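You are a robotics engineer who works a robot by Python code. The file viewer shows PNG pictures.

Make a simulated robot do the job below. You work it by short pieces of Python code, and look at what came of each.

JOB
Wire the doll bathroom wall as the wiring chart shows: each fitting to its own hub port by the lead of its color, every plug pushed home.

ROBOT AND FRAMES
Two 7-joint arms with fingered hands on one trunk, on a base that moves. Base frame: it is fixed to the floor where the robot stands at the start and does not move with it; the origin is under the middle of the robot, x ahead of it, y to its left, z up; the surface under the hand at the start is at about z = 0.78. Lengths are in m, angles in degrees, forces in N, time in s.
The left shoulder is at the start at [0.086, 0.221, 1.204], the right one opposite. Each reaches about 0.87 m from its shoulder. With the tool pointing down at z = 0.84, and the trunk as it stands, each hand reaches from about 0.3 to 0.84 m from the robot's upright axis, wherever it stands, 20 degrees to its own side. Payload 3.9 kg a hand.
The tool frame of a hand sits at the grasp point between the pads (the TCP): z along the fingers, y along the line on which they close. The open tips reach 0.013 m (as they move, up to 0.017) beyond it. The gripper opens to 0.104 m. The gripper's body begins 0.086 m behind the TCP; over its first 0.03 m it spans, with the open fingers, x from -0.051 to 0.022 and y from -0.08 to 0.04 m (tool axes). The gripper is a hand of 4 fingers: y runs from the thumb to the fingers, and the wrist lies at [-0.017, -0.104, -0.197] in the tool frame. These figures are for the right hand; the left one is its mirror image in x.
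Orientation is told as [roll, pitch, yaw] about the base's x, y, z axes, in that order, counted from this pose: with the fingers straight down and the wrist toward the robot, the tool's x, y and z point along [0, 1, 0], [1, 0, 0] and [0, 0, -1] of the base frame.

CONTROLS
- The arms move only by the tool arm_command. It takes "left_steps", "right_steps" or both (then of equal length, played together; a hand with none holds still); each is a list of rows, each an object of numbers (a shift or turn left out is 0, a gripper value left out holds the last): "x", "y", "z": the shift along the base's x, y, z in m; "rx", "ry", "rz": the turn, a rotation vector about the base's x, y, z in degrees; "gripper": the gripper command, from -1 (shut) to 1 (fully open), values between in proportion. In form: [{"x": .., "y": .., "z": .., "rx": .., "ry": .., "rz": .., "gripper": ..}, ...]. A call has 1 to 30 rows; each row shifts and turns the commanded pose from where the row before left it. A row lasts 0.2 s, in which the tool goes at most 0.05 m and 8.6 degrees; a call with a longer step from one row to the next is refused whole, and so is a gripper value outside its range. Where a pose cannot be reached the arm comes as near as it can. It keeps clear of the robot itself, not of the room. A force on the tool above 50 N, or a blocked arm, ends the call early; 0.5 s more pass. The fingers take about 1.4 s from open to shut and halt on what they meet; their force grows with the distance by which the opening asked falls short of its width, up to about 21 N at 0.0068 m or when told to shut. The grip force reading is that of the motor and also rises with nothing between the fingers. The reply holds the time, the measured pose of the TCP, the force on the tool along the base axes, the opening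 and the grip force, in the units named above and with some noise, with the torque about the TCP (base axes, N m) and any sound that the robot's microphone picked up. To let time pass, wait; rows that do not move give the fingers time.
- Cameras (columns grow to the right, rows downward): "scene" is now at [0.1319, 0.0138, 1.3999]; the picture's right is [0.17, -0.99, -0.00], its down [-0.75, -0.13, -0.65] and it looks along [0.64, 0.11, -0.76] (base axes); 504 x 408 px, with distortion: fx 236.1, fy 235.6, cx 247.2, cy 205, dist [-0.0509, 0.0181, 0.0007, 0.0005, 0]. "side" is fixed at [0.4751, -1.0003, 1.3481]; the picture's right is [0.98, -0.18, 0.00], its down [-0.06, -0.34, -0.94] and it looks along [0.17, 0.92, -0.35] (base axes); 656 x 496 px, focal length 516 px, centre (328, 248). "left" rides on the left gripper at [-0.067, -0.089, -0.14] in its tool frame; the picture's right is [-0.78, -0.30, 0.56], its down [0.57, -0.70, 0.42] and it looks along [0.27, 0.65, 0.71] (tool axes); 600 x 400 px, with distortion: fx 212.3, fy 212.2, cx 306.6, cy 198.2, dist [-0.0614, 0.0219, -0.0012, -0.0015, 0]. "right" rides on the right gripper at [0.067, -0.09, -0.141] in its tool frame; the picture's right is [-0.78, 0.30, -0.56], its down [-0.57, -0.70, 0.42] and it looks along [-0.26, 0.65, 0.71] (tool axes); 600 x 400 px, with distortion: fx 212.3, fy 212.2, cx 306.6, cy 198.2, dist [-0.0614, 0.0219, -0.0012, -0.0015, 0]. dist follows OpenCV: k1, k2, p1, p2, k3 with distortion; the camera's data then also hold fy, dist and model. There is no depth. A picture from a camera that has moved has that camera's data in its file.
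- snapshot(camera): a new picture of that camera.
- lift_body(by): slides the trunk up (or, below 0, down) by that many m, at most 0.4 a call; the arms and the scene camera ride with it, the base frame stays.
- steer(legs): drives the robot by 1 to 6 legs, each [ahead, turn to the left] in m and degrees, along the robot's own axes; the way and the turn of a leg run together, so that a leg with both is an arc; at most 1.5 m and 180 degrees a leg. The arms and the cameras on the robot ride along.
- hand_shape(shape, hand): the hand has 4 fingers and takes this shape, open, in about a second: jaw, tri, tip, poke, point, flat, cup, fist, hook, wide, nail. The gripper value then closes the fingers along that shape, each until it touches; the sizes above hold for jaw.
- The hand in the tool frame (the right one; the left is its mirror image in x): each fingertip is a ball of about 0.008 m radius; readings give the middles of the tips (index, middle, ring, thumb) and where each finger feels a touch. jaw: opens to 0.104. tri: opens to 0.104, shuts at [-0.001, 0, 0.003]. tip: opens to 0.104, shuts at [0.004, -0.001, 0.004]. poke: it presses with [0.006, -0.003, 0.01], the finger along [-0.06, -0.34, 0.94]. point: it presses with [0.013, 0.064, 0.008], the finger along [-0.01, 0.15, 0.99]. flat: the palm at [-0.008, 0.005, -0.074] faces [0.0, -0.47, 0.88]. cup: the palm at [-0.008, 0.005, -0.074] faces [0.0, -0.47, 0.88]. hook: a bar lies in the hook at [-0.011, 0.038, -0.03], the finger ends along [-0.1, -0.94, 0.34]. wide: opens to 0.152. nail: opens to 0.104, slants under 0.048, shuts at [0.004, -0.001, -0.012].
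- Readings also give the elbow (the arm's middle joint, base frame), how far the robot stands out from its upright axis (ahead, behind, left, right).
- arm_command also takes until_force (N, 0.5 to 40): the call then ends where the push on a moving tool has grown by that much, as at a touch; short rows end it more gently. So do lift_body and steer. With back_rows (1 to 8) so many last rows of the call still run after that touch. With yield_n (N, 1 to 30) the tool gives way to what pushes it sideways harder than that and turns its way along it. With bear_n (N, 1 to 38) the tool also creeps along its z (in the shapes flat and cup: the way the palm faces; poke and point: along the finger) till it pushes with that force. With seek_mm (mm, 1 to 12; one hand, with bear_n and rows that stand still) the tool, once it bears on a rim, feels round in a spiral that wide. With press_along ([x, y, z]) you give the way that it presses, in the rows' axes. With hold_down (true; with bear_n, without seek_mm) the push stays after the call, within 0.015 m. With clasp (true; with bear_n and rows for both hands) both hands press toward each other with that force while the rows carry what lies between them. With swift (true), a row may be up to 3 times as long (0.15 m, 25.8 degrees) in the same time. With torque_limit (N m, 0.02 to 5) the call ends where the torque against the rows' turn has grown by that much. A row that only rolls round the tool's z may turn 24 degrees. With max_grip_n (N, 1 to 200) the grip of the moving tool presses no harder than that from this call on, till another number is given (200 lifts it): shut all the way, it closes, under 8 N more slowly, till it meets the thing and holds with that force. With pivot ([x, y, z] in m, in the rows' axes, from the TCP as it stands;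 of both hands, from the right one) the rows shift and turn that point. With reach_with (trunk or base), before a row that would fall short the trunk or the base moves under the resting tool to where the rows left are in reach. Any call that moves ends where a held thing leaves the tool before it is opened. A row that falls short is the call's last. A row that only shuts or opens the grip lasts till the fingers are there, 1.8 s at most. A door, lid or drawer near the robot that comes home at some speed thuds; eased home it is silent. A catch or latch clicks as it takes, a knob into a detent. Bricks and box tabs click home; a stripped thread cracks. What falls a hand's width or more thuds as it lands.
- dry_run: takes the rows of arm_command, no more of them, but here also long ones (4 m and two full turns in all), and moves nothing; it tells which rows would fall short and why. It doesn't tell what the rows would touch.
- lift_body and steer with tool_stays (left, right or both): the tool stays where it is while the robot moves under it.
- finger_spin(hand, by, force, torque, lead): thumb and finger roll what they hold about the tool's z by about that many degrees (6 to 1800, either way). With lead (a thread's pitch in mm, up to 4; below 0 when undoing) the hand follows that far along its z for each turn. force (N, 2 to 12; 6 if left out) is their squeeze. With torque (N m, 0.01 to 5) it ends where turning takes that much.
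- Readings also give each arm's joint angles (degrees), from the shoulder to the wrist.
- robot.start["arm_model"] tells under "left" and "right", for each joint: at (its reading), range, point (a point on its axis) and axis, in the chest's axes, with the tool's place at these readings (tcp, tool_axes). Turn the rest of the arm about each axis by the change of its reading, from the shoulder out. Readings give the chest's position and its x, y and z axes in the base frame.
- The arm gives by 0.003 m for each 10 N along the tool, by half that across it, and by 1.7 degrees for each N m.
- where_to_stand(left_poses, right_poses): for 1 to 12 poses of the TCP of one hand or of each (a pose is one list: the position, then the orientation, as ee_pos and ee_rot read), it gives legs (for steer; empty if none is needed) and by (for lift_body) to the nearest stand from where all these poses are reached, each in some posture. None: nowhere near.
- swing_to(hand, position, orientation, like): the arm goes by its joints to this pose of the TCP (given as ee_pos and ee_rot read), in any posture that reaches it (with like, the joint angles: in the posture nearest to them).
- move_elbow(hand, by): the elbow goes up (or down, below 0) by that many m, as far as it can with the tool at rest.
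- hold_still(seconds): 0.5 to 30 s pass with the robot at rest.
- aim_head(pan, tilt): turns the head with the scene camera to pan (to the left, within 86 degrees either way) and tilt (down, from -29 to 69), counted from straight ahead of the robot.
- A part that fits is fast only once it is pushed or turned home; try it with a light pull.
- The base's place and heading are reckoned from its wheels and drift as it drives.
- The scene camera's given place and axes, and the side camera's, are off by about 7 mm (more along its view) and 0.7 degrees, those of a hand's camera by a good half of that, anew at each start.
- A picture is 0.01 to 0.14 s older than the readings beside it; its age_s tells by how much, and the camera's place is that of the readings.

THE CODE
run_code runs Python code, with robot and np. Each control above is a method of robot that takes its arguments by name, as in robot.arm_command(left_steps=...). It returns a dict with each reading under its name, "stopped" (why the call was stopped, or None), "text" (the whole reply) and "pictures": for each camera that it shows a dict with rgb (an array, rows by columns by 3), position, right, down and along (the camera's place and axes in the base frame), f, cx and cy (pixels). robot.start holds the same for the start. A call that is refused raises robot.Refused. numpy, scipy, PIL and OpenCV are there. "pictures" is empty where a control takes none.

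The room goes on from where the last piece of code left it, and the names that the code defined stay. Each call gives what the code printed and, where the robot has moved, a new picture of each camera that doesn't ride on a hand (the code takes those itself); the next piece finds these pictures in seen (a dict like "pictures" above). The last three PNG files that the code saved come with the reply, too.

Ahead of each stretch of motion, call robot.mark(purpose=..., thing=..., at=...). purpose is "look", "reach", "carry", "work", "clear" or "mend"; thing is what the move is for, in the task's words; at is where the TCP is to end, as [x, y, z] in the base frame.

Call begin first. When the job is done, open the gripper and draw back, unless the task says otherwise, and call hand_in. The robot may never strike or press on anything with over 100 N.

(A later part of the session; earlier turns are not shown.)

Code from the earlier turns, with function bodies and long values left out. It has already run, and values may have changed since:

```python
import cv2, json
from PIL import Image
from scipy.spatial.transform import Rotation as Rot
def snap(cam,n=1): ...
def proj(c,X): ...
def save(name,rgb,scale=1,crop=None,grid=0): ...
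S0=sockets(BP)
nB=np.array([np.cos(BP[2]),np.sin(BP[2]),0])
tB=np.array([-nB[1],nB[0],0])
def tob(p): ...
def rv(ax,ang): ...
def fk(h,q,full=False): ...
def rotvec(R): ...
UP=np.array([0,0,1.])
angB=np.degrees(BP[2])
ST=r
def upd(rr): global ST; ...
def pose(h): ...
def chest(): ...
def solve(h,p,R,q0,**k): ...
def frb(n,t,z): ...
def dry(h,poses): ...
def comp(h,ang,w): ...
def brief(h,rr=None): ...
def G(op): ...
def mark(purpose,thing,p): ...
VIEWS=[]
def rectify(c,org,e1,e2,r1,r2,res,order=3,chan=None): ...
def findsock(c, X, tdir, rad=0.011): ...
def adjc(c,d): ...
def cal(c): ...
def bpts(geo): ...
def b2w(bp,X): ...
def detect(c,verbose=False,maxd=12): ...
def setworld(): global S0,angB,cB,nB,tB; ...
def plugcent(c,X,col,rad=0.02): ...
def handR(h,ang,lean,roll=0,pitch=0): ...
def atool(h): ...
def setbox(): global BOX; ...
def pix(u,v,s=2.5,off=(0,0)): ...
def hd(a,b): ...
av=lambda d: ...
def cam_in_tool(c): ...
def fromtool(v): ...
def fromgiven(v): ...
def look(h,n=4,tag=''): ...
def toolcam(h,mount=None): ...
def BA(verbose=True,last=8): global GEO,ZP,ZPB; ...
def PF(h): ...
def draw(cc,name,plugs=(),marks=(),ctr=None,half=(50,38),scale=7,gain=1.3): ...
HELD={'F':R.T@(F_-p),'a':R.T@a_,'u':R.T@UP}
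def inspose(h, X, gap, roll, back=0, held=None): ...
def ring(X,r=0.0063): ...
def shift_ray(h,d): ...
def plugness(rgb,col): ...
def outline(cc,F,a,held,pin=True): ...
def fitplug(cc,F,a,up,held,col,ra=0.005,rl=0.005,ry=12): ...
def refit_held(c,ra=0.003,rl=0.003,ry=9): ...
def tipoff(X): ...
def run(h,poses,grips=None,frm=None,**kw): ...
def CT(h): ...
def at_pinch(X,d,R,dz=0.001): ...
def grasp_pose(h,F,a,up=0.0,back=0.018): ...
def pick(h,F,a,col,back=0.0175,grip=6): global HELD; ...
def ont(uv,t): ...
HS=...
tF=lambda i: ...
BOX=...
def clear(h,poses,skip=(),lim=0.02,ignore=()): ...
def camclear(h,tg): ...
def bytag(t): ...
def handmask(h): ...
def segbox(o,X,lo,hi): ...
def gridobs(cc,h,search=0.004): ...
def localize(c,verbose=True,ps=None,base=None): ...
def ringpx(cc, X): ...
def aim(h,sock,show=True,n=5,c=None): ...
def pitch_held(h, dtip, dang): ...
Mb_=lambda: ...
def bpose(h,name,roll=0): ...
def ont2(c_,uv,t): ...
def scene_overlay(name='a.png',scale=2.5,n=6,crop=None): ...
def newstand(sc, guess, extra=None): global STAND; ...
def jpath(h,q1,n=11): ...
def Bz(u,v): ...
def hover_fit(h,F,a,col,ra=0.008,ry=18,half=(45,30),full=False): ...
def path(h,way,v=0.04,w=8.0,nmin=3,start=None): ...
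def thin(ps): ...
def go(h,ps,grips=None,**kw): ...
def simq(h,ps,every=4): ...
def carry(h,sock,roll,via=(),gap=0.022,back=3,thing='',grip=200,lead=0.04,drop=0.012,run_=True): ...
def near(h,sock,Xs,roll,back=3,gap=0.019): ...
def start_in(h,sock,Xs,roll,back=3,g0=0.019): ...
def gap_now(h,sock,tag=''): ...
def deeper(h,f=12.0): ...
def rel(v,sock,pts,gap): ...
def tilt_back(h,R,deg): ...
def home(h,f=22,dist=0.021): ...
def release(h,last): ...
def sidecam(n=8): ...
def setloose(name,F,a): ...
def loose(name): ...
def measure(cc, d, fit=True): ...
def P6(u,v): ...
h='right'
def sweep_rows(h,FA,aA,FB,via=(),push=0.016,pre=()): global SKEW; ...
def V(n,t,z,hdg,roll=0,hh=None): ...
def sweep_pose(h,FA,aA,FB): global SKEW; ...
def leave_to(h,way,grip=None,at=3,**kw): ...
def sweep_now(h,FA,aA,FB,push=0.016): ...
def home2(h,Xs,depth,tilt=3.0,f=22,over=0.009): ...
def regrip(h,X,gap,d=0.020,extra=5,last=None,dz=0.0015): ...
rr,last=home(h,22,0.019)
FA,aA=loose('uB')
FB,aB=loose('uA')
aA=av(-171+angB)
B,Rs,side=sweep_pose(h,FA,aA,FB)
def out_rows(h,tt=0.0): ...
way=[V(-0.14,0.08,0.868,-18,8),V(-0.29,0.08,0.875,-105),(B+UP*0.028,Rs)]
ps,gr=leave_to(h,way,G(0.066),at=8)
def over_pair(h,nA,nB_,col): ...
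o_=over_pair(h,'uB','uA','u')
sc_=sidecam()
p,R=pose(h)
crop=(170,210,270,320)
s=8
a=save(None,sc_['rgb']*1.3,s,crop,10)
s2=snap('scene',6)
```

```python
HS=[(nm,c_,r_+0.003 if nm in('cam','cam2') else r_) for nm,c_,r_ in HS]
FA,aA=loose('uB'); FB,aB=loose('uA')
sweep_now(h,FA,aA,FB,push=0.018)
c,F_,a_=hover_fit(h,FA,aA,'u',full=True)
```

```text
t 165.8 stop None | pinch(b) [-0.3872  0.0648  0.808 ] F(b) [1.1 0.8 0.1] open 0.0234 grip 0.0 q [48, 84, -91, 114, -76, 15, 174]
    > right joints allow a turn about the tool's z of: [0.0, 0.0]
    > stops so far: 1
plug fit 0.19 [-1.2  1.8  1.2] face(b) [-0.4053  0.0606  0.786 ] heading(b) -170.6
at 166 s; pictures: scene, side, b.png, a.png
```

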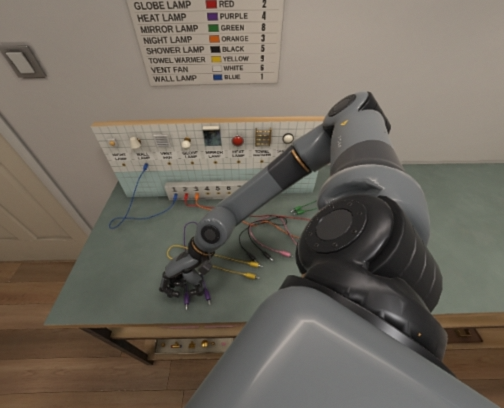

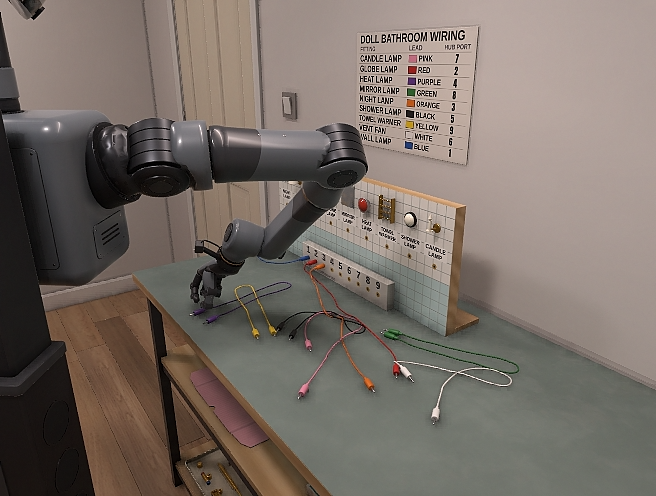

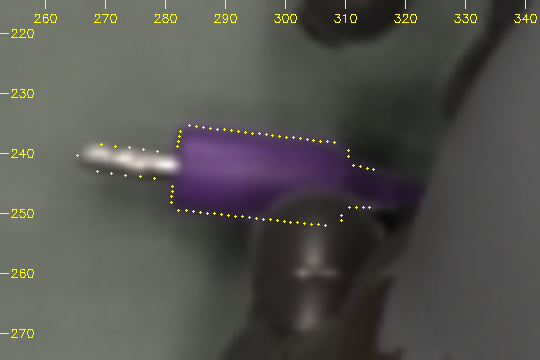

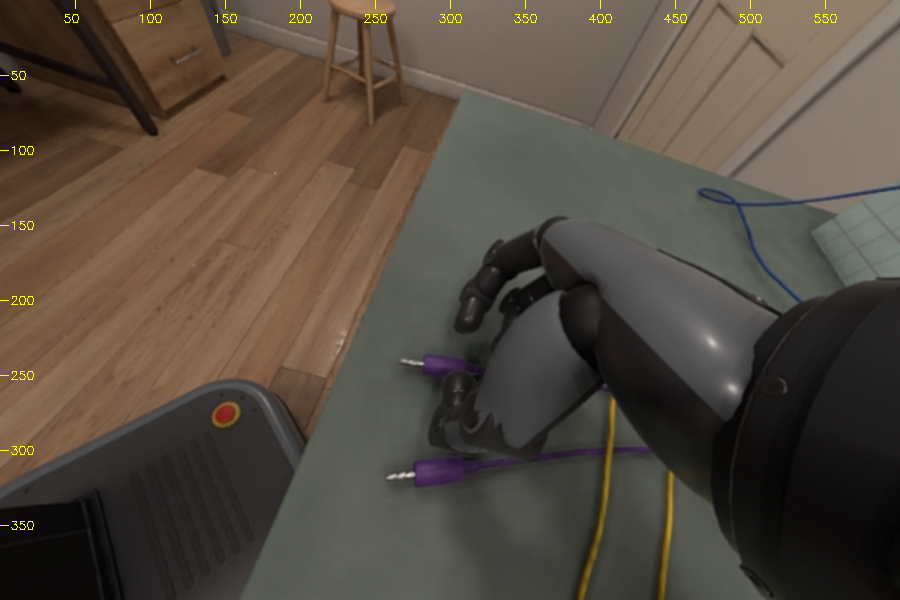

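```python
print(dry(h,[grasp_pose(h,F_,a_,0.01),grasp_pose(h,F_,a_,0.0)])[:40])
c,F_,a_=pick(h,F_,a_,'u',back=0.0185); draw(cal(c),'b.png',[(F_,a_,True)],ctr=(298,238),half=(45,25),scale=7)
pitch_held(h,-0.0024,0)
for roll in (18,22,26):
    print(roll,clear(h,[inspose(h,S0['H4'],0.006,roll,3)],lim=0.012),clear(h,[inspose(h,S0['H4'],-0.003,roll,8)],lim=0.012))
roll,back=22,3
via=[V(-0.37,0.11,0.835,-150),V(-0.28,0.17,0.85,-90),V(-0.19,0.11,0.85,-35,8)]
ps=carry(h,'H4',roll,via,back=back,run_=False); simq(h,ps)
```

```text
every row is in reach
right fingertips a
t 166.9 stop None | pinch(b) [-0.3868  0.0625  0.7901] F(b) [-0.1 -0.3  0.1] open 0.0212 grip 0.0 q [44, 82, -89, 110, -72, 15, 167]
    > right joints allow a turn about the tool's z of: [0.0, 0.0]
    > stops so far: 1
t 167.8 stop None | pinch(b) [-0.388   0.0643  0.7891] F(b) [-0.1  0.   3.9] open 0.021 grip 0.0 q [44, 82, -89, 110, -72, 15, 166]
    > left_mean force: [0.01, -0.33, -0.62]
    > right_mean force: [-0.46, -0.42, 1.4]
    > right_touch: [[0.0043, 0.0204, -0.0066], -, -, [-0.0039, -0.0133, -0.0051]]
    > right joints allow a turn about the tool's z of: [0.0, 0.0]
    > stops so far: 1
t 168.5 stop None | pinch(b) [-0.3877  0.0641  0.7892] F(b) [0.2 0.7 3.1] open 0.0112 grip 0.7 q [44, 82, -89, 110, -72, 15, 166]
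    > right_touch: [[0.0041, 0.011, -0.007], -, -, [-0.0011, -0.007, -0.007]]
    > right joints allow a turn about the tool's z of: [0.0, 0.0]
    > stops so far: 1
held fit 0.23 [-0.54 -1.21  2.08] F [ 0.0188 -0.0059 -0.0016] a [ 0.869 -0.298  0.394] tip px [267.4 229.1]
18 {'board': (9, 'cam2'), 'hub': (10, 'tIP'), 'globe': (-2, 'cam2'), 'plugH3': (6, 'tIP')} {'table': (8, 'rPIP'), 'hub': (3, 'tIP'), 'globe': (-2, 'cam2'), 'plugH3': (5, 'tIP')}
22 {'table': (10, 'iDIP'), 'board': (9, 'cam2'), 'hub': (10, 'tIP'), 'globe': (7, 'cam2'), 'plugH3': (8, 'tIP')} {'table': (7, 'rPIP'), 'hub': (3, 'tIP'), 'globe': (7, 'cam2'), 'plugH3': (8, 'tIP')}
26 {'table': (8, 'iDIP'), 'board': (9, 'cam2'), 'hub': (10, 'tIP'), 'mirror': (8, 'cam2'), 'plugH3': (11, 'tIP')} {'table': (5, 'rPIP'), 'hub': (3, 'tIP'), 'plugH3': (10, 'tIP')}
27 path {'table': (10, 'iDIP'), 'globe': (10, 'cam2'), 'plugH3': (10, 'tIP')} | in {'table': (10, 'iDIP'), 'board': (9, 'cam2'), 'hub': (10, 'tIP'), 'globe': (7, 'cam2'), 'mirror': (16, 'cam'), 'plugH3': (8, 'tIP')}
every row is in reach
right fingertips at the last pose, as now bent (base frame): [[0.696, 0.221, 0.805], [0.668, 0.218, 0.835], [0.647, 0.218, 0.838], [0.687, 0.242, 0.815]]
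3 [59, 80, -98, 108, -54, 23, 147] 0.0 el [-0.24 -0.26  1.2 ] wr [-0.28  0.02  1.  ]
7 [64, 62, -92, 82, -47, 54, 120] 0.0 el [-0.24 -0.17  1.17] wr [-0.22  0.14  1.02]
11 [69, 45, -91, 53, -49, 83, 91] 0.0 el [-0.26 -0.09  1.15] wr [-0.18  0.22  1.02]
15 [73, 39, -97, 45, -59, 95, 65] 0.0 el [-0.27 -0.06  1.16] wr [-0.18  0.25  1.03]
19 [77, 49, -101, 60, -74, 90, 43] 0.0 el [-0.25 -0.09  1.19] wr [-0.2   0.21  1.04]
23 [74, 68, -100, 83, -94, 74, 25] 0.0 el [-0.23 -0.18  1.22] wr [-0.2   0.1   1.03]
26 [67, 69, -95, 72, -96, 68, 10] 0.0 el [-0.23 -0.2   1.19] wr [-0.13  0.07  1.01]
at 168 s; pictures: scene, side, b.png
```

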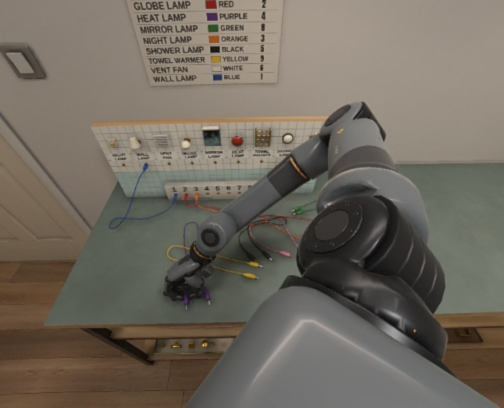

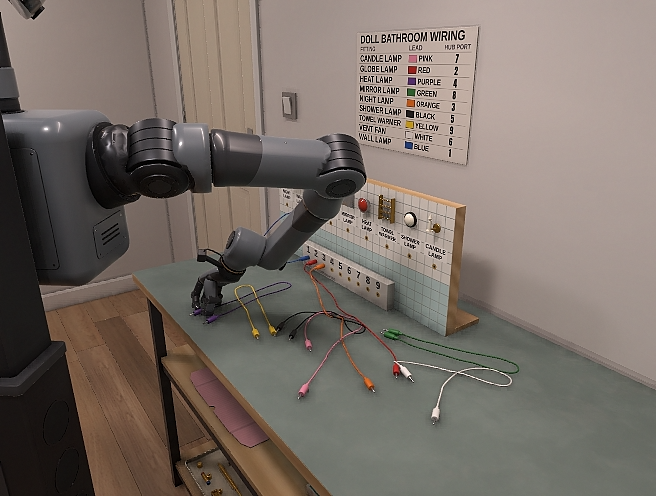

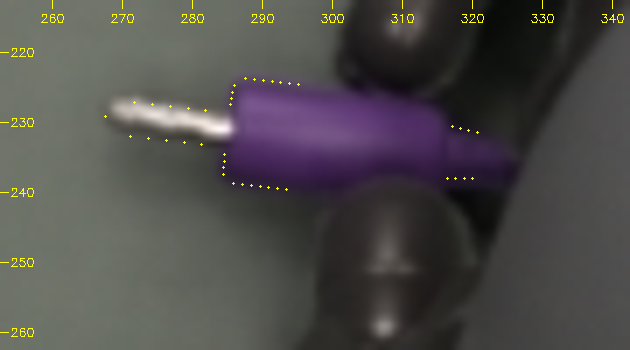

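```python
def finish_grip(h,F,a,col,back=0.0185,grip=8):
    global HELD
    upd(robot.arm_command(**{h+'_steps':[dict(gripper=-1),{}]},max_grip_n=grip)); brief(h)
    p,R=pose(h); cz=(p+R@CT(h)); F0=cz+a*back-UP*0.0042
    HELD=dict(F=R.T@(F0-p),a=R.T@a,u=R.T@UP,col=col)
    c=look(h,tag='shut'); F_,a_=refit_held(c,0.004,0.003,12); draw(cal(c),'b.png',[(F_,a_,True)],ctr=(298,238) if h=='right' else (315,238),half=(45,25),scale=7); return c,F_,a_
a_h=av(hd(0*a_,a_))
c,F_,a_=finish_grip(h,F_,a_h,'u')
```

```text
t 169.4 stop None | pinch(b) [-0.3874  0.0637  0.7875] F(b) [0.4 0.2 3.1] open 0.0072 grip 5.9 q [44, 82, -89, 110, -72, 15, 166]
    > left_mean force: [-0.02, -0.22, 0.1]
    > right_mean force: [0.03, 0.04, 2.34]
    > right_touch: [[0.0052, 0.0054, -0.0102], -, -, [0.0001, -0.0074, -0.0096]]
    > right joints allow a turn about the tool's z of: [0.0, 0.0]
    > stops so far: 1
held fit 0.24 [-1.02 -0.31  1.96] F [ 0.0179 -0.0072 -0.0017] a [ 0.858 -0.33   0.394] tip px [267.7 231.5]
at 169 s; pictures: scene, side, b.png
```

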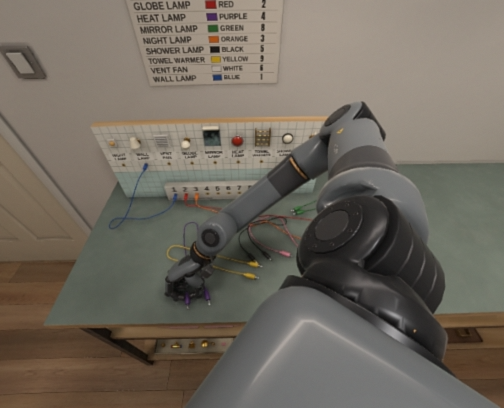

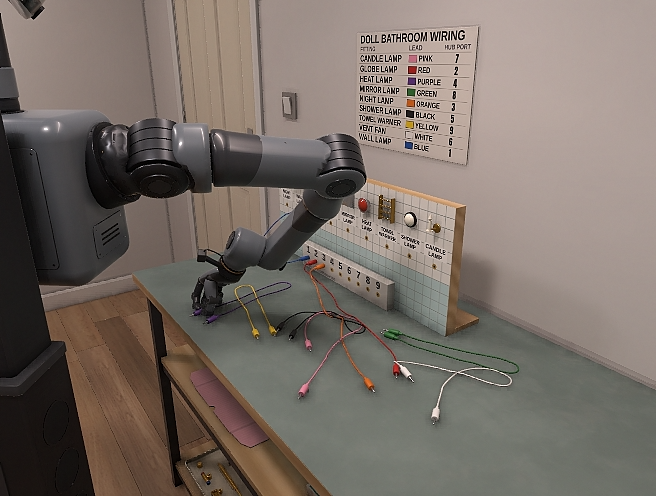

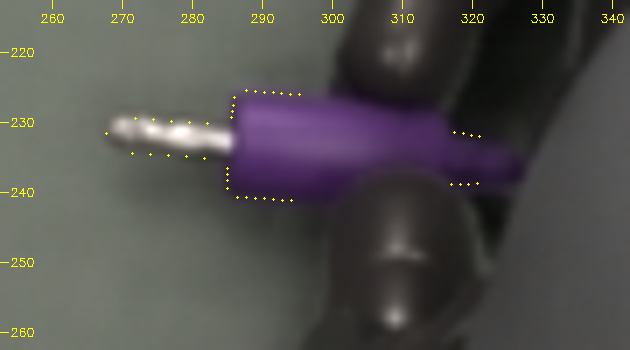

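```python
pitch_held(h,-0.0024,0)
roll,back=23,3
tg=carry(h,'H4',roll,via,back=back,thing='purple lead to hub port 4')
c,Xs=aim(h,'H4'); save('a.png',c['rgb'],1.5,grid=50)
```

```text
27 path {'table': (9, 'iDIP'), 'globe': (14, 'cam2'), 'plugH3': (10, 'tIP')} | in {'table': (9, 'iDIP'), 'board': (6, 'cam2'), 'hub': (9, 'tIP'), 'globe': (12, 'cam2'), 'mirror': (11, 'cam2'), 'plugH3': (9, 'tIP')}
t 175.4 stop None | pinch(b) [-0.0634  0.0362  0.8131] F(b) [ 0.8 -0.2 -0.3] open 0.0034 grip 9.5 q [67, 70, -95, 72, -94, 67, 11]
    > right_touch: [[0.005, 0.0029, -0.0101], -, -, [0.002, -0.0073, -0.011]]
    > right joints allow a turn about the tool's z of: [230.0, -110.0]
    > stops so far: 1
held fit 0.21 [ 0.28  1.17 -1.2 ] F [ 0.0182 -0.0096 -0.0037] a [ 0.865 -0.311  0.393] tip px [267.2 232.6]
loc ['F4'] lines 64 inl 58 shift(b) [ 0.25 -1.23 -1.51] rot [ 0.02 -0.06  0.02] res 0.51
tip - socket [-7.39 -1.55  0.87] axis [-1.2  2.7] ring off (np.float64(-0.37), np.float64(-0.21))
at 175 s; pictures: scene, side, b.png, a.png
```

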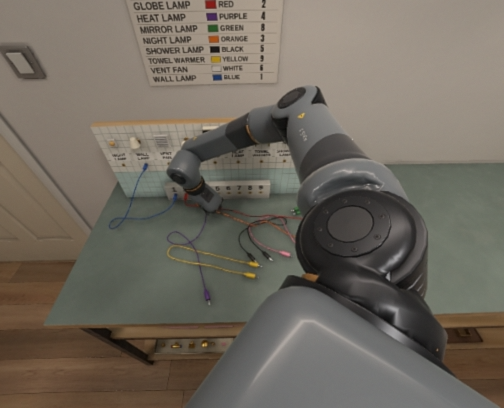

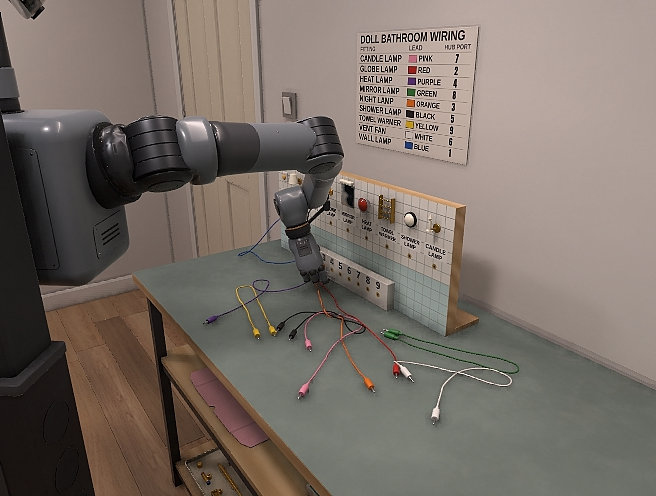

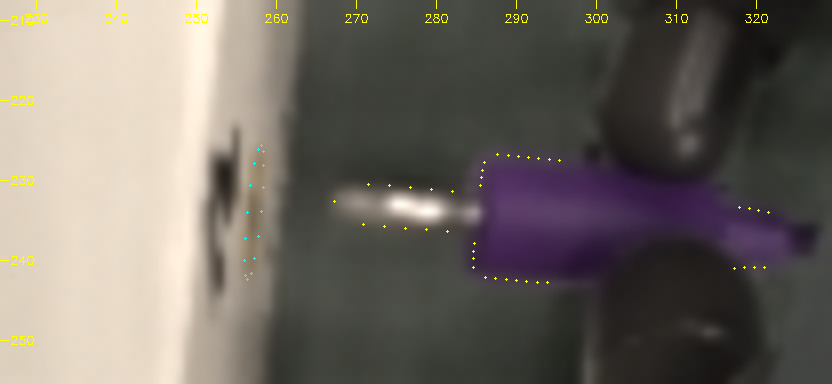

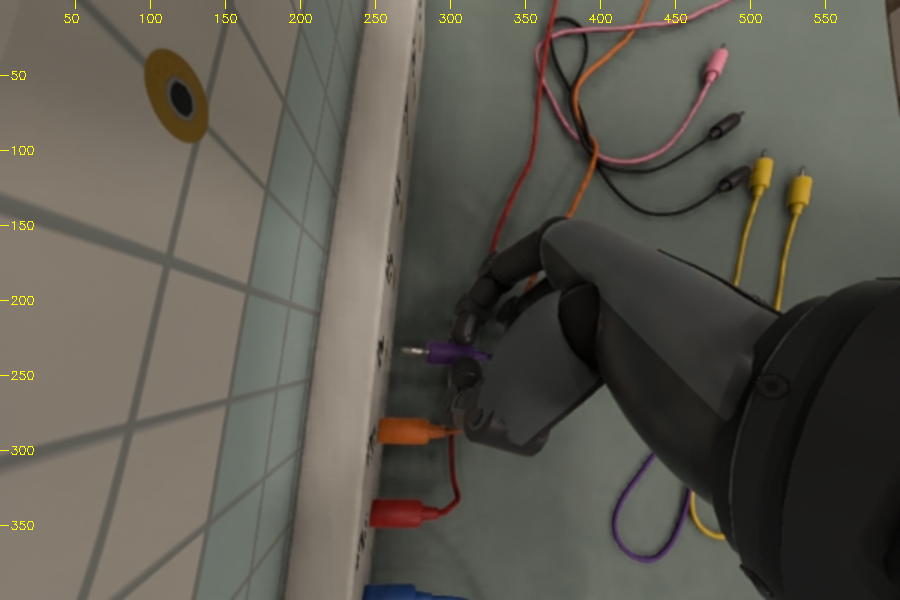

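```python
mark('work','purple plug into hub port 4',inspose(h,Xs,0,roll,back)[0])
off,Xs=start_in(h,'H4',Xs,roll,back)
if off[0]>1.3:
    deeper(h,12.0); g,Xs2,im=gap_now(h,'H4'); Image.fromarray(im).save('a.png')
```

```text
t 177.1 stop stopped in row 6 (right hand): the force on the tool changed by as much as was asked; the commanded pose now lies on the row's line, as far along as the tool got | pinch(b) [-0.0549  0.0375  0.8099] F(b) [-1.  -0.5  0.6] open 0.0023 grip 12.7 q [66, 69, -94, 70, -94, 67, 8]
    > right_touch: [[0.0051, 0.0023, -0.0091], -, -, [0.001, -0.0071, -0.0099]]
    > right joints allow a turn about the tool's z of: [230.0, -110.0]
    > stops so far: 1
    > stopped in row 6 (right hand): the force on the tool changed by as much as was asked; the commanded pose now lies on the row's line, as far along as the tool got
by reading [ 1.08  0.38 -2.28]
held fit 0.18 [-0.92  0.04  0.13] F [ 0.0174 -0.0093 -0.0041] a [ 0.864 -0.313  0.393] tip px [268.4 232.8]
by picture [ 1.61  0.17 -0.4 ]
t 179.0 stop stopped in row 6 (right hand): the force on the tool changed by as much as was asked; the commanded pose now lies on the row's line, as far along as the tool got | pinch(b) [-0.0489  0.0379  0.8109] F(b) [-3.6 -2.2 -0.2] open 0.0019 grip 20.9 q [66, 69, -94, 68, -93, 67, 6]
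    > right_touch: [[0.0052, 0.0037, -0.009], -, -, [-0.0005, -0.0062, -0.0105]]
    > right joints allow a turn about the tool's z of: [230.0, -110.0]
    > stops so far: 1
    > stopped in row 6 (right hand): the force on the tool changed by as much as was asked; the commanded pose now lies on the row's line, as far along as the tool got
gap mm 10.6 fit 0.16 [-5.6 -0.2  1.2]
at 179 s; pictures: scene, side, b.png, a.png
```

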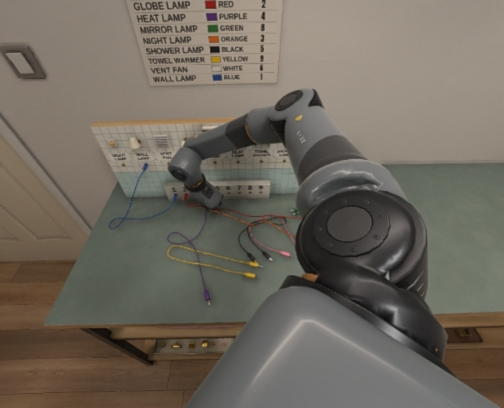

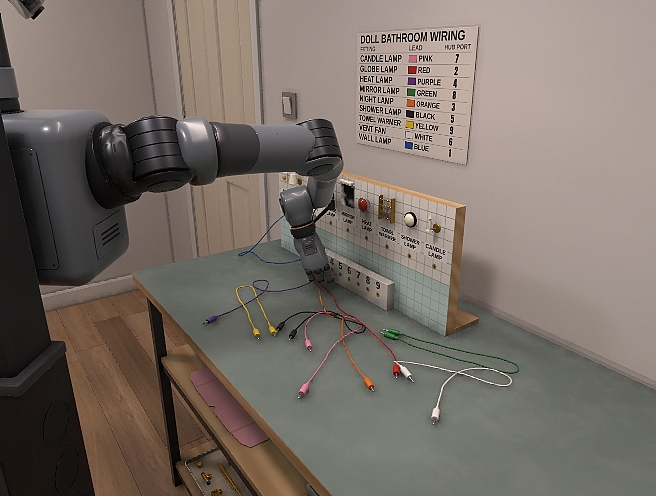

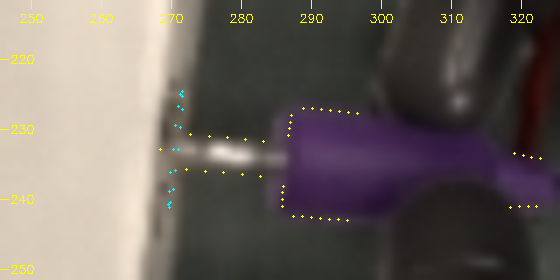

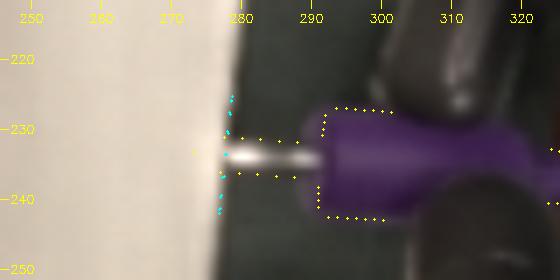

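```python
def deeper2(h,lift=0.005,f=12.0):
    p,R=pose(h); u=R@HELD['u']; u=u-nB*(u@nB); u/=np.linalg.norm(u)
    run(h,[(p+nB*d+u*lift*s,R) for d,s in ((0.001,0.4),(0.003,0.8),(0.005,1),(0.007,1),(0.009,1),(0.011,1),(0.013,1))],until_force=f)
deeper2(h,0.005); g,Xs2,im=gap_now(h,'H4'); Image.fromarray(im).save('a.png')
```

```text
t 180.7 stop None | pinch(b) [-0.0445  0.0359  0.8148] F(b) [-11.9  -0.7  -1.7] open 0.0013 grip 21.2 q [66, 68, -94, 66, -92, 67, 4]
    > right_touch: [[0.0057, 0.0028, -0.0092], -, -, [0.001, -0.0061, -0.0092]]
    > right joints allow a turn about the tool's z of: [240.0, -110.0]
    > the right wrist leant on something, up to 14 N
    > stops so far: 1
gap mm 7.4 fit 0.19 [-2.4 -0.5  1.3]
at 181 s; pictures: scene, side, a.png
```

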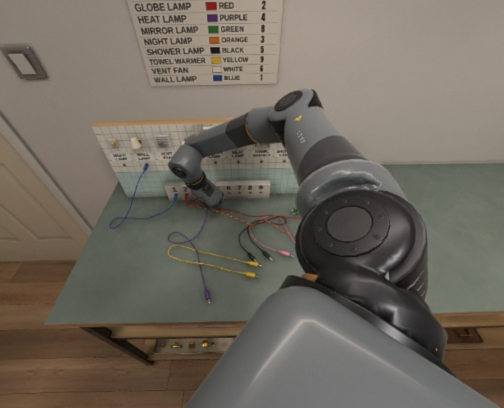

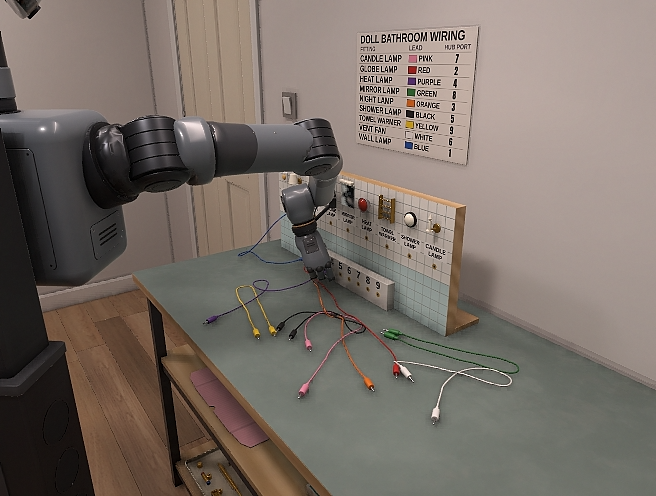

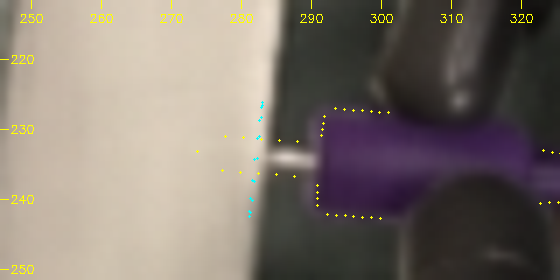

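```python
p,R=pose(h); print(clear(h,[(p,R)],lim=0.03), camclear(h,(p,R)))
pp,Rp=VIEWS[-2]['tool']; u=Rp@HELD['u']; u=u-nB*(u@nB); u/=np.linalg.norm(u); last=(pp+nB*0.013+u*0.005,Rp)
print(tob(last[0])-tob(p), np.degrees(rotvec(R@Rp.T))@Mb_().T, ST[h+'_wrist_torque'], np.array(ST[h+'_wrist_torque'])@Mb_().T)
cc=cal(VIEWS[-1]); print('cam pos',tob(cc['position']), 'Xs2-S0',(Xs2-S0['H4'])@Mb_().T)
sc_=sidecam(); crop=(290,165,370,245); s=10
a=save(None,sc_['rgb']*1.3,s,crop,10)
for nm,c_,r_ in HS:
    if nm in('cam','cam2','brkt'):
        X=p+R@np.array(c_); uv=proj(sc_,X)[0]; d=np.linalg.norm(X-sc_['position'])
        cv2.circle(a,(int((uv[0]-crop[0]+.5)*s),int((uv[1]-crop[1]+.5)*s)),int(r_*516/d*s),(0,255,255),1)
Image.fromarray(a).save('a.png')
```

```text
{'table': (13, 'iDIP'), 'board': (2, 'cam2'), 'hub': (6, 'tIP'), 'globe': (11, 'cam2'), 'mirror': (8, 'cam'), 'plugH3': (12, 'tIP')} [[-0.019, 0.038, 0.986], [-0.048, 0.039, 0.972]]
[0.00877868 0.00012181 0.00070223] [-0.2613523   0.46295261  0.39331191] [0.03, -0.04, -0.06] [ 0.01134723 -0.04869538 -0.06      ]
cam pos [-0.02114265  0.03879899  0.97977902] Xs2-S0 [-0.0003357   0.00035232  0.00029226]
at 181 s; pictures: a.png
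```

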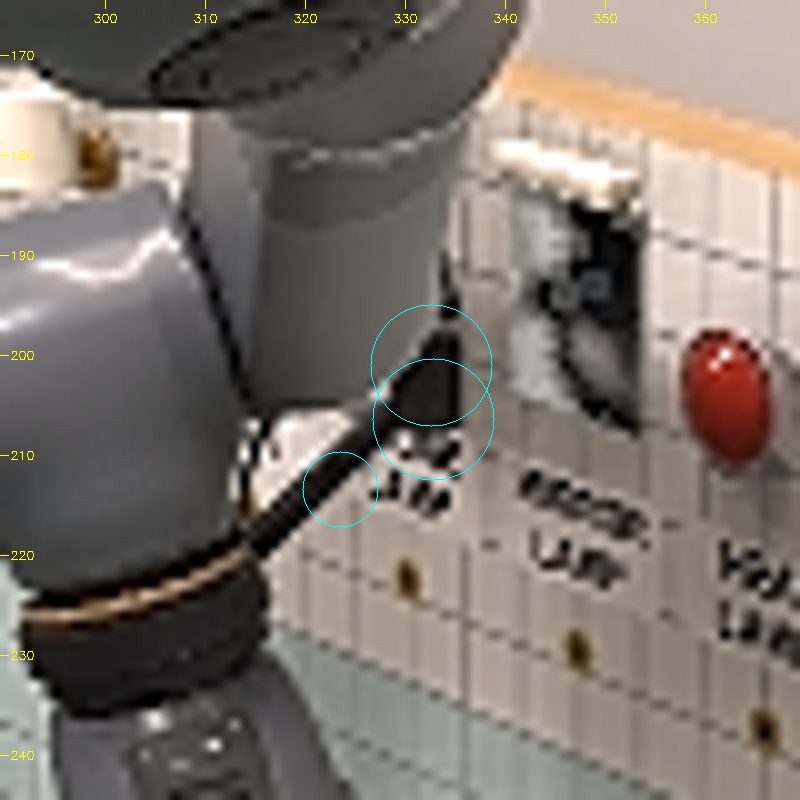

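```python
q=np.array(ST[h+'_joint angles']); o,Rc=chest(); res_=fk(h,q,True)
Ps=res_[2]; As=res_[3] if len(res_)>3 else None
for i in range(7): print(i,tob(Rc@Ps[i]+o).round(3),(Mb_()@Rc@As[i]).round(2))
def armov(cc,crop,s,name):
    a=save(None,cc['rgb']*1.2,s,crop,10)
    px=lambda X: tuple(int(v) for v in (proj(cc,X)[0]-crop[:2]+.5)*s)
    for i in range(3,7):
        X=Rc@Ps[i]+o; A=Rc@As[i]; cv2.line(a,px(X-A*0.1),px(X+A*0.1),(0,255,255),1); cv2.putText(a,str(i),px(X+A*0.1),0,0.6,(0,255,255),2); cv2.circle(a,px(X),4,(255,0,0),-1)
    cv2.circle(a,px(frb(-0.029,0.076,1.018)),6,(0,255,0),2)
    Image.fromarray(a).save(name)
armov(sc_,np.array([250,110,400,290]).tolist() and (250,110,400,290),5,'a.png')
s2=snap('scene',6); s2c=cal(s2) if False else s2
armov(s2c,(140,90,310,220),6,'b.png')
```

```text
0 [-0.591 -0.172  1.198] [ 0.74 -0.6   0.3 ]
1 [-0.528 -0.2    1.21 ] [-0.04 -0.48 -0.87]
2 [-0.441 -0.206  1.209] [ 1.   -0.07 -0.01]
3 [-0.238 -0.196  1.192] [0.05 0.54 0.84]
4 [-0.162 -0.127  1.143] [ 0.45  0.74 -0.5 ]
5 [-0.112  0.068  1.013] [-0.89  0.38 -0.24]
6 [-0.103  0.055  0.96 ] [ 0.17 -0.23 -0.96]
at 181 s; pictures: a.png, b.png
```

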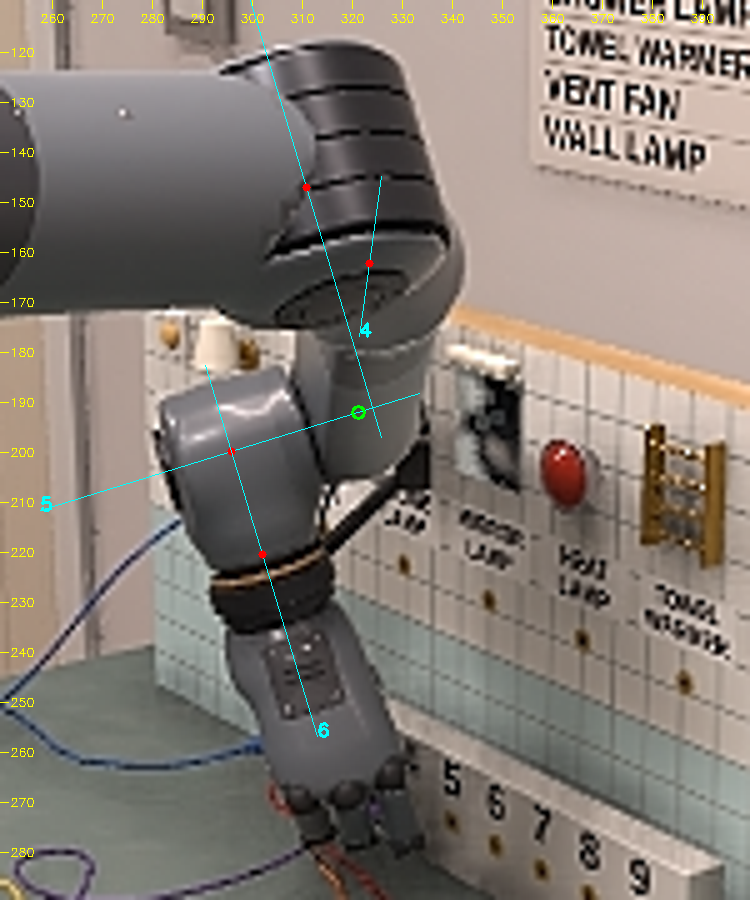

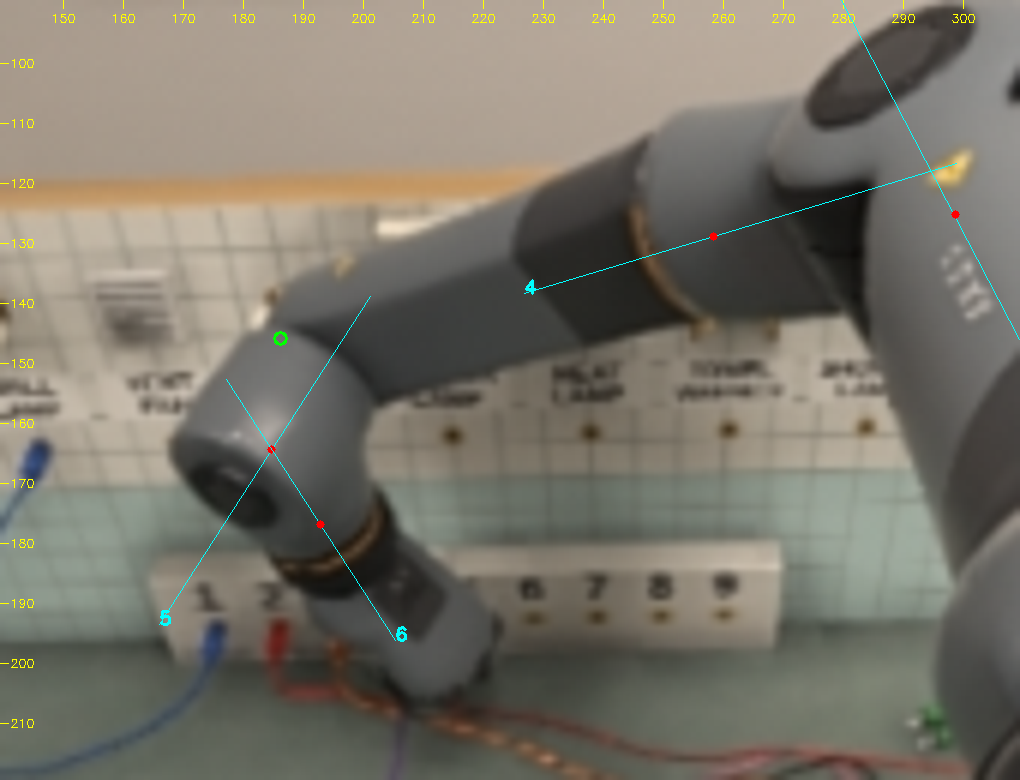

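```python
def armpts(h,q):
    o,Rc=chest(); _,_,Ps,As=fk(h,q,True); Ps=Ps@Rc.T+o; As=As@Rc.T
    s=(Ps[5]-Ps[4])@As[4]; E=Ps[4]+As[4]*s; d=(E-Ps[5]); d/=np.linalg.norm(d)
    pts=[('fa%d'%i,Ps[4]+As[4]*s*f_,r_) for i,(f_,r_) in enumerate(((-0.4,0.05),(-0.2,0.048),(0,0.046),(0.2,0.044),(0.4,0.042),(0.55,0.039),(0.7,0.037),(0.85,0.035),(1,0.033)))]
    pts+=[('disc',E+d*0.008,0.033),('w6',Ps[5],0.04),('w6o',Ps[5]-d*0.012,0.04),('elb',Ps[3],0.065)]
    return pts
def armclear(h,q,lim=0.03):
    pts=armpts(h,q); Q=np.array([tob(p_) for _,p_,_ in pts]); rs_=np.array([r_ for _,_,r_ in pts]); out={}
    for bn,lo,hi,rb in BOX:
        d=np.linalg.norm(np.maximum(0,np.maximum(np.array(lo)-Q,Q-np.array(hi))),axis=1)-rs_-rb; i=d.argmin()
        if d[i]<lim: out[bn]=(round(d[i]*1e3),pts[i][0])
    return out
print('now',armclear(h,q))
print('H3 release',armclear(h,np.array([52,55,-60,57,-122,85,3.])))
def selfmotion(h,p,R,q,steps=8,dq=10):
    o,Rc=chest(); out=[]
    for sg in (-1,1):
        q_=solve(h,p,R,q,it=30,center=0.0,marg=2)[0]; prev=None; lst=[]
        for k in range(steps):
            T,RT,Ps,As=fk(h,q_,True); J=np.vstack([np.cross(As,T-Ps).T,As.T]); nv=np.linalg.svd(J)[2][-1]
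            if prev is None: nv=nv*np.sign(nv[2])*sg
            elif nv@prev<0: nv=-nv
            prev=nv; q_,e=solve(h,p,R,q_+nv*dq,it=20,center=0.0,marg=2)
            if e>0.002: break
            lst.append(q_.copy())
        out=lst[::-1]+[solve(h,p,R,q,it=30,center=0.0,marg=2)[0]] if sg<0 else out+lst
    for q_ in out: print(q_.round().astype(int).tolist(),'elbow',tob(Rc@fk(h,q_,True)[2][3]+o).round(3),armclear(h,q_))
R2=tilt_back(h,R,5); tE=at_pinch(Xs2,0.013,R2,0.0015)
selfmotion(h,*tE,q)
```

```text
now {'board': (17, 'disc'), 'globe': (-4, 'disc'), 'mirror': (18, 'disc'), 'mbar': (13, 'disc')}
H3 release {'board': (28, 'disc'), 'vent': (30, 'disc'), 'globe': (-4, 'disc')}
[93, 57, -145, 68, -63, 46, 6] elbow [-0.251 -0.12   1.259] {'board': (27, 'disc'), 'globe': (-1, 'disc'), 'mirror': (28, 'disc'), 'mbar': (24, 'disc')}
[93, 57, -145, 68, -63, 46, 6] elbow [-0.251 -0.12   1.259] {'board': (27, 'disc'), 'globe': (-1, 'disc'), 'mirror': (28, 'disc'), 'mbar': (24, 'disc')}
[90, 59, -138, 67, -69, 48, 7] elbow [-0.247 -0.132  1.251] {'board': (26, 'disc'), 'globe': (-3, 'disc'), 'mirror': (28, 'disc'), 'mbar': (24, 'disc')}
[87, 61, -132, 67, -74, 51, 8] elbow [-0.244 -0.143  1.243] {'board': (26, 'disc'), 'globe': (-4, 'disc'), 'mirror': (28, 'disc'), 'mbar': (24, 'disc')}
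[83, 63, -125, 67, -80, 54, 9] elbow [-0.241 -0.154  1.234] {'board': (25, 'disc'), 'globe': (-5, 'disc'), 'mirror': (28, 'disc'), 'mbar': (24, 'disc')}
[80, 65, -117, 67, -84, 57, 9] elbow [-0.239 -0.165  1.224] {'board': (25, 'disc'), 'globe': (-5, 'disc'), 'mirror': (28, 'disc'), 'mbar': (24, 'disc')}
[76, 66, -110, 67, -89, 60, 9] elbow [-0.238 -0.174  1.214] {'board': (25, 'disc'), 'globe': (-6, 'disc'), 'mirror': (28, 'disc'), 'mbar': (24, 'disc')}
[71, 67, -103, 67, -93, 63, 9] elbow [-0.237 -0.183  1.203] {'board': (25, 'disc'), 'globe': (-6, 'disc'), 'mirror': (28, 'disc'), 'mbar': (24, 'disc')}
[67, 68, -95, 67, -97, 65, 9] elbow [-0.238 -0.192  1.192] {'board': (25, 'disc'), 'globe': (-5, 'disc'), 'mirror': (28, 'disc'), 'mbar': (24, 'disc')}
[62, 68, -88, 68, -101, 68, 9] elbow [-0.238 -0.199  1.181] {'board': (25, 'disc'), 'globe': (-5, 'disc'), 'mirror': (28, 'disc'), 'mbar': (24, 'disc')}
[58, 68, -80, 68, -105, 70, 8] elbow [-0.24  -0.206  1.169] {'board': (26, 'disc'), 'globe': (-4, 'disc'), 'mirror': (28, 'disc'), 'mbar': (24, 'disc')}
[53, 67, -73, 68, -109, 73, 7] elbow [-0.242 -0.212  1.156] {'board': (26, 'disc'), 'globe': (-3, 'disc'), 'mirror': (28, 'disc'), 'mbar': (24, 'disc')}
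[49, 66, -65, 68, -113, 76, 6] elbow [-0.245 -0.218  1.143] {'board': (26, 'disc'), 'globe': (-2, 'disc'), 'mirror': (28, 'disc'), 'mbar': (24, 'disc')}
[45, 65, -58, 68, -117, 78, 5] elbow [-0.249 -0.223  1.13 ] {'board': (27, 'disc'), 'globe': (-1, 'disc'), 'mirror': (28, 'disc'), 'mbar': (24, 'disc')}
[41, 63, -50, 68, -122, 81, 4] elbow [-0.253 -0.227  1.116] {'board': (28, 'disc'), 'globe': (1, 'disc'), 'mirror': (28, 'disc'), 'mbar': (23, 'disc')}
[37, 61, -43, 69, -126, 83, 2] elbow [-0.258 -0.23   1.101] {'board': (29, 'disc'), 'globe': (3, 'disc'), 'mirror': (28, 'disc'), 'mbar': (23, 'disc')}
[34, 58, -36, 69, -131, 86, 0] elbow [-0.265 -0.232  1.086] {'board': (30, 'disc'), 'globe': (5, 'disc'), 'mirror': (29, 'disc'), 'mbar': (24, 'disc')}
at 181 s; pictures: none, as the robot has not moved
```

```python
def allclear(h,poses,q=None,lim=0.012):
    q=np.array(ST[h+'_joint angles']) if q is None else q; best=dict(clear(h,poses,lim=lim))
    for p_,R_ in poses:
        q,e=solve(h,p_,R_,q,it=20,center=0.0,marg=2)
        if e>0.003: best['REACH']=(round(e*1e3),'')
        for k_,v in armclear(h,q,lim).items():
            k_='A_'+k_
            if k_ not in best or v[0]<best[k_][0]: best[k_]=v
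    return best
for ex in (4,6,8):
    for dr in (0,3,6):
        R2=rv(nB,np.radians(dr))@tilt_back(h,R,ex)
        print(ex,dr,allclear(h,[at_pinch(Xs2,d,R2,0.0015) for d in (0.027,0.02,0.012)]))
```

```text
4 0 {'table': (10, 'rPIP'), 'board': (6, 'cam2'), 'hub': (0, 'tIP'), 'globe': (9, 'cam2'), 'mirror': (12, 'cam'), 'plugH3': (10, 'tIP'), 'A_globe': (-7, 'disc')}
4 3 {'table': (9, 'iDIP'), 'board': (6, 'cam2'), 'hub': (0, 'tIP'), 'mirror': (6, 'cam'), 'plugH3': (12, 'tIP'), 'A_globe': (2, 'disc')}
4 6 {'table': (7, 'iDIP'), 'board': (6, 'cam2'), 'hub': (0, 'tIP'), 'mirror': (3, 'cam2'), 'A_globe': (11, 'disc')}
6 0 {'table': (8, 'rPIP'), 'hub': (0, 'tIP'), 'globe': (9, 'cam2'), 'plugH3': (10, 'tIP'), 'A_globe': (-5, 'disc')}
6 3 {'table': (7, 'rPIP'), 'hub': (0, 'tIP'), 'mirror': (12, 'cam'), 'plugH3': (12, 'tIP'), 'A_globe': (3, 'disc')}
6 6 {'table': (6, 'rPIP'), 'hub': (0, 'tIP'), 'mirror': (9, 'cam2'), 'A_globe': (11, 'disc')}
8 0 {'table': (6, 'rPIP'), 'hub': (1, 'tIP'), 'globe': (9, 'cam2'), 'plugH3': (10, 'tIP'), 'A_globe': (-1, 'disc')}
8 3 {'table': (5, 'rPIP'), 'hub': (1, 'tIP'), 'plugH3': (12, 'thb'), 'A_globe': (5, 'disc')}
8 6 {'table': (4, 'rPIP'), 'hub': (1, 'tIP')}
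at 181 s; pictures: none, as the robot has not moved
```

```python
def regrip(h,X,gap,d=0.020,extra=5,droll=0,last=None,dz=0.001):
    p,R=pose(h)
    if last: R=last[1]
    s=1 if h=='right' else -1
    R2=rv(nB,np.radians(s*droll))@tilt_back(h,R,extra); t1=at_pinch(X,gap+d,R2,dz); p1=p-nB*0.0015; Rm=Rot.from_rotvec(rotvec(R2@R.T)/2).as_matrix()@R
    print(allclear(h,[t1,(t1[0]+nB*(gap+0.005),R2)]))
    pre=[((last[0]+p1)/2,R)] if last else []
    run(h,pre+[(p1,R),(p1,R),((p1+t1[0])/2,Rm),t1,t1],[None]*len(pre)+[None,G(0.018),None,None,-1],frm=last,max_grip_n=200)
regrip(h,Xs2,0.0075,extra=6,droll=5,last=last)
g,Xs2,im=gap_now(h,'H4'); Image.fromarray(im).save('b.png')
```

```text
{'table': (5, 'rPIP'), 'hub': (3, 'tIP'), 'A_globe': (10, 'disc')}
t 184.0 stop None | pinch(b) [-0.0514  0.0378  0.8111] F(b) [-0.1 -1.2  1.1] open 0.0072 grip 15.8 q [66, 72, -94, 76, -100, 60, 15]
    > right_touch: [[0.0065, 0.0026, -0.0121], -, -, [0.0009, -0.0076, -0.013]]
    > right joints allow a turn about the tool's z of: [220.0, -100.0]
    > the right wrist leant on something, up to 15 N
    > stops so far: 1
gap mm 6.8 fit 0.21 [-1.8  0.   0.1]
at 184 s; pictures: scene, side, b.png
```

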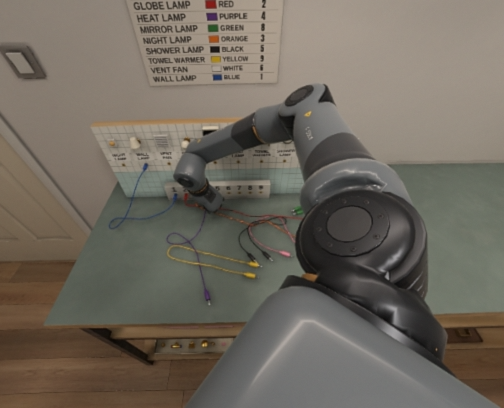

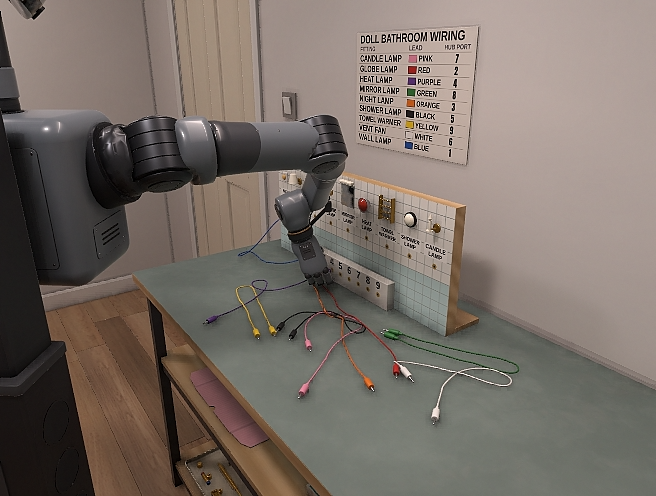

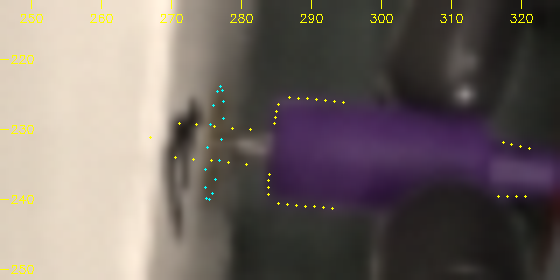

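```python
rr,last=home(h,22,0.019)
g,Xs2,im=gap_now(h,'H4'); Image.fromarray(im).save('b.png'); print(allclear(h,[pose(h)]))
```

```text
t 185.6 stop None | pinch(b) [-0.0437  0.0384  0.8129] F(b) [-18.8  -3.2  -0.5] open 0.0057 grip 21.7 q [66, 72, -94, 73, -99, 60, 13]
    > right_touch: [[0.0071, 0.0024, -0.0108], -, -, [-0.0026, -0.0057, -0.0156]]
    > right joints allow a turn about the tool's z of: [230.0, -100.0]
    > stops so far: 1
gap mm 6.4 fit 0.21 [-1.4 -0.6  2.6]
{'table': (6, 'rPIP'), 'hub': (8, 'tIP'), 'A_globe': (12, 'disc')}
at 186 s; pictures: scene, side, b.png
```

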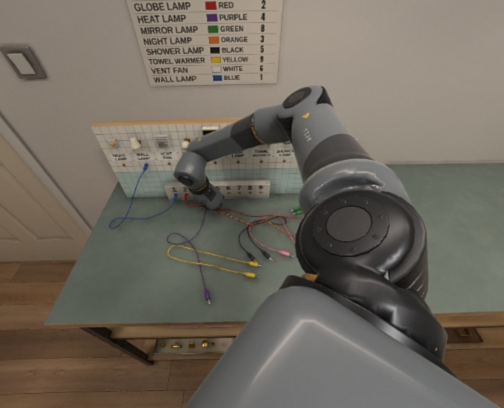

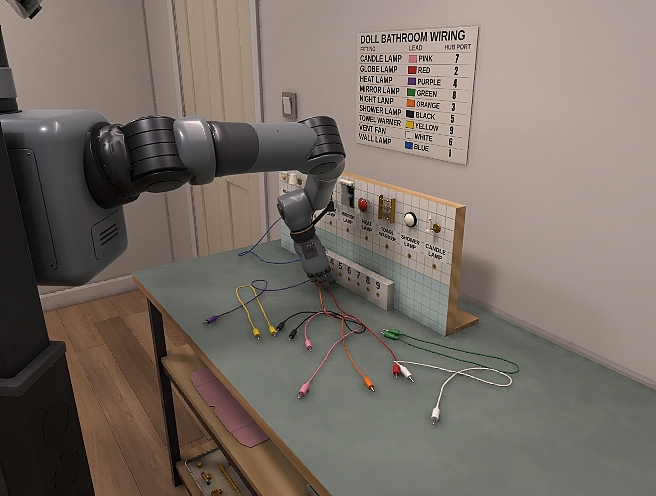

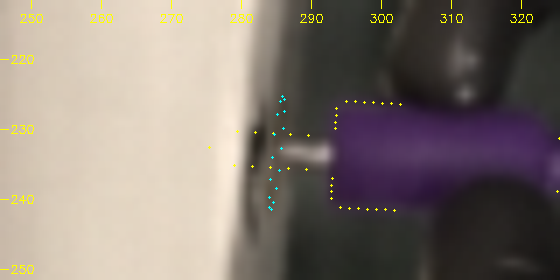

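```python
def more(h,last,dist=0.006):
    F=np.array(ST[h+'_ft_force']); lat=(F-nB*(F@nB))*0.0005
    ps=[(last[0]+lat+nB*dist*s,last[1]) for s in (0.5,1)]
    rr=run(h,ps,frm=last); return rr,ps[-1]
rr,last=more(h,last)
g,Xs2,im=gap_now(h,'H4'); Image.fromarray(im).save('b.png'); print(allclear(h,[pose(h)]))
```

```text
t 186.6 stop None | pinch(b) [-0.0371  0.0377  0.8128] F(b) [-21.2  -2.3   0.2] open 0.0057 grip 21.2 q [65, 71, -94, 72, -98, 60, 12]
    > right_touch: [[0.0071, 0.0032, -0.0098], -, -, [-0.0029, -0.0055, -0.016]]
    > right joints allow a turn about the tool's z of: [230.0, -100.0]
    > stops so far: 1
gap mm 5.8 fit 0.17 [-0.8 -0.7  3.6]
{'table': (6, 'rPIP'), 'hub': (1, 'tIP'), 'mirror': (11, 'cam'), 'A_globe': (10, 'disc')}
at 187 s; pictures: scene, side, b.png
```

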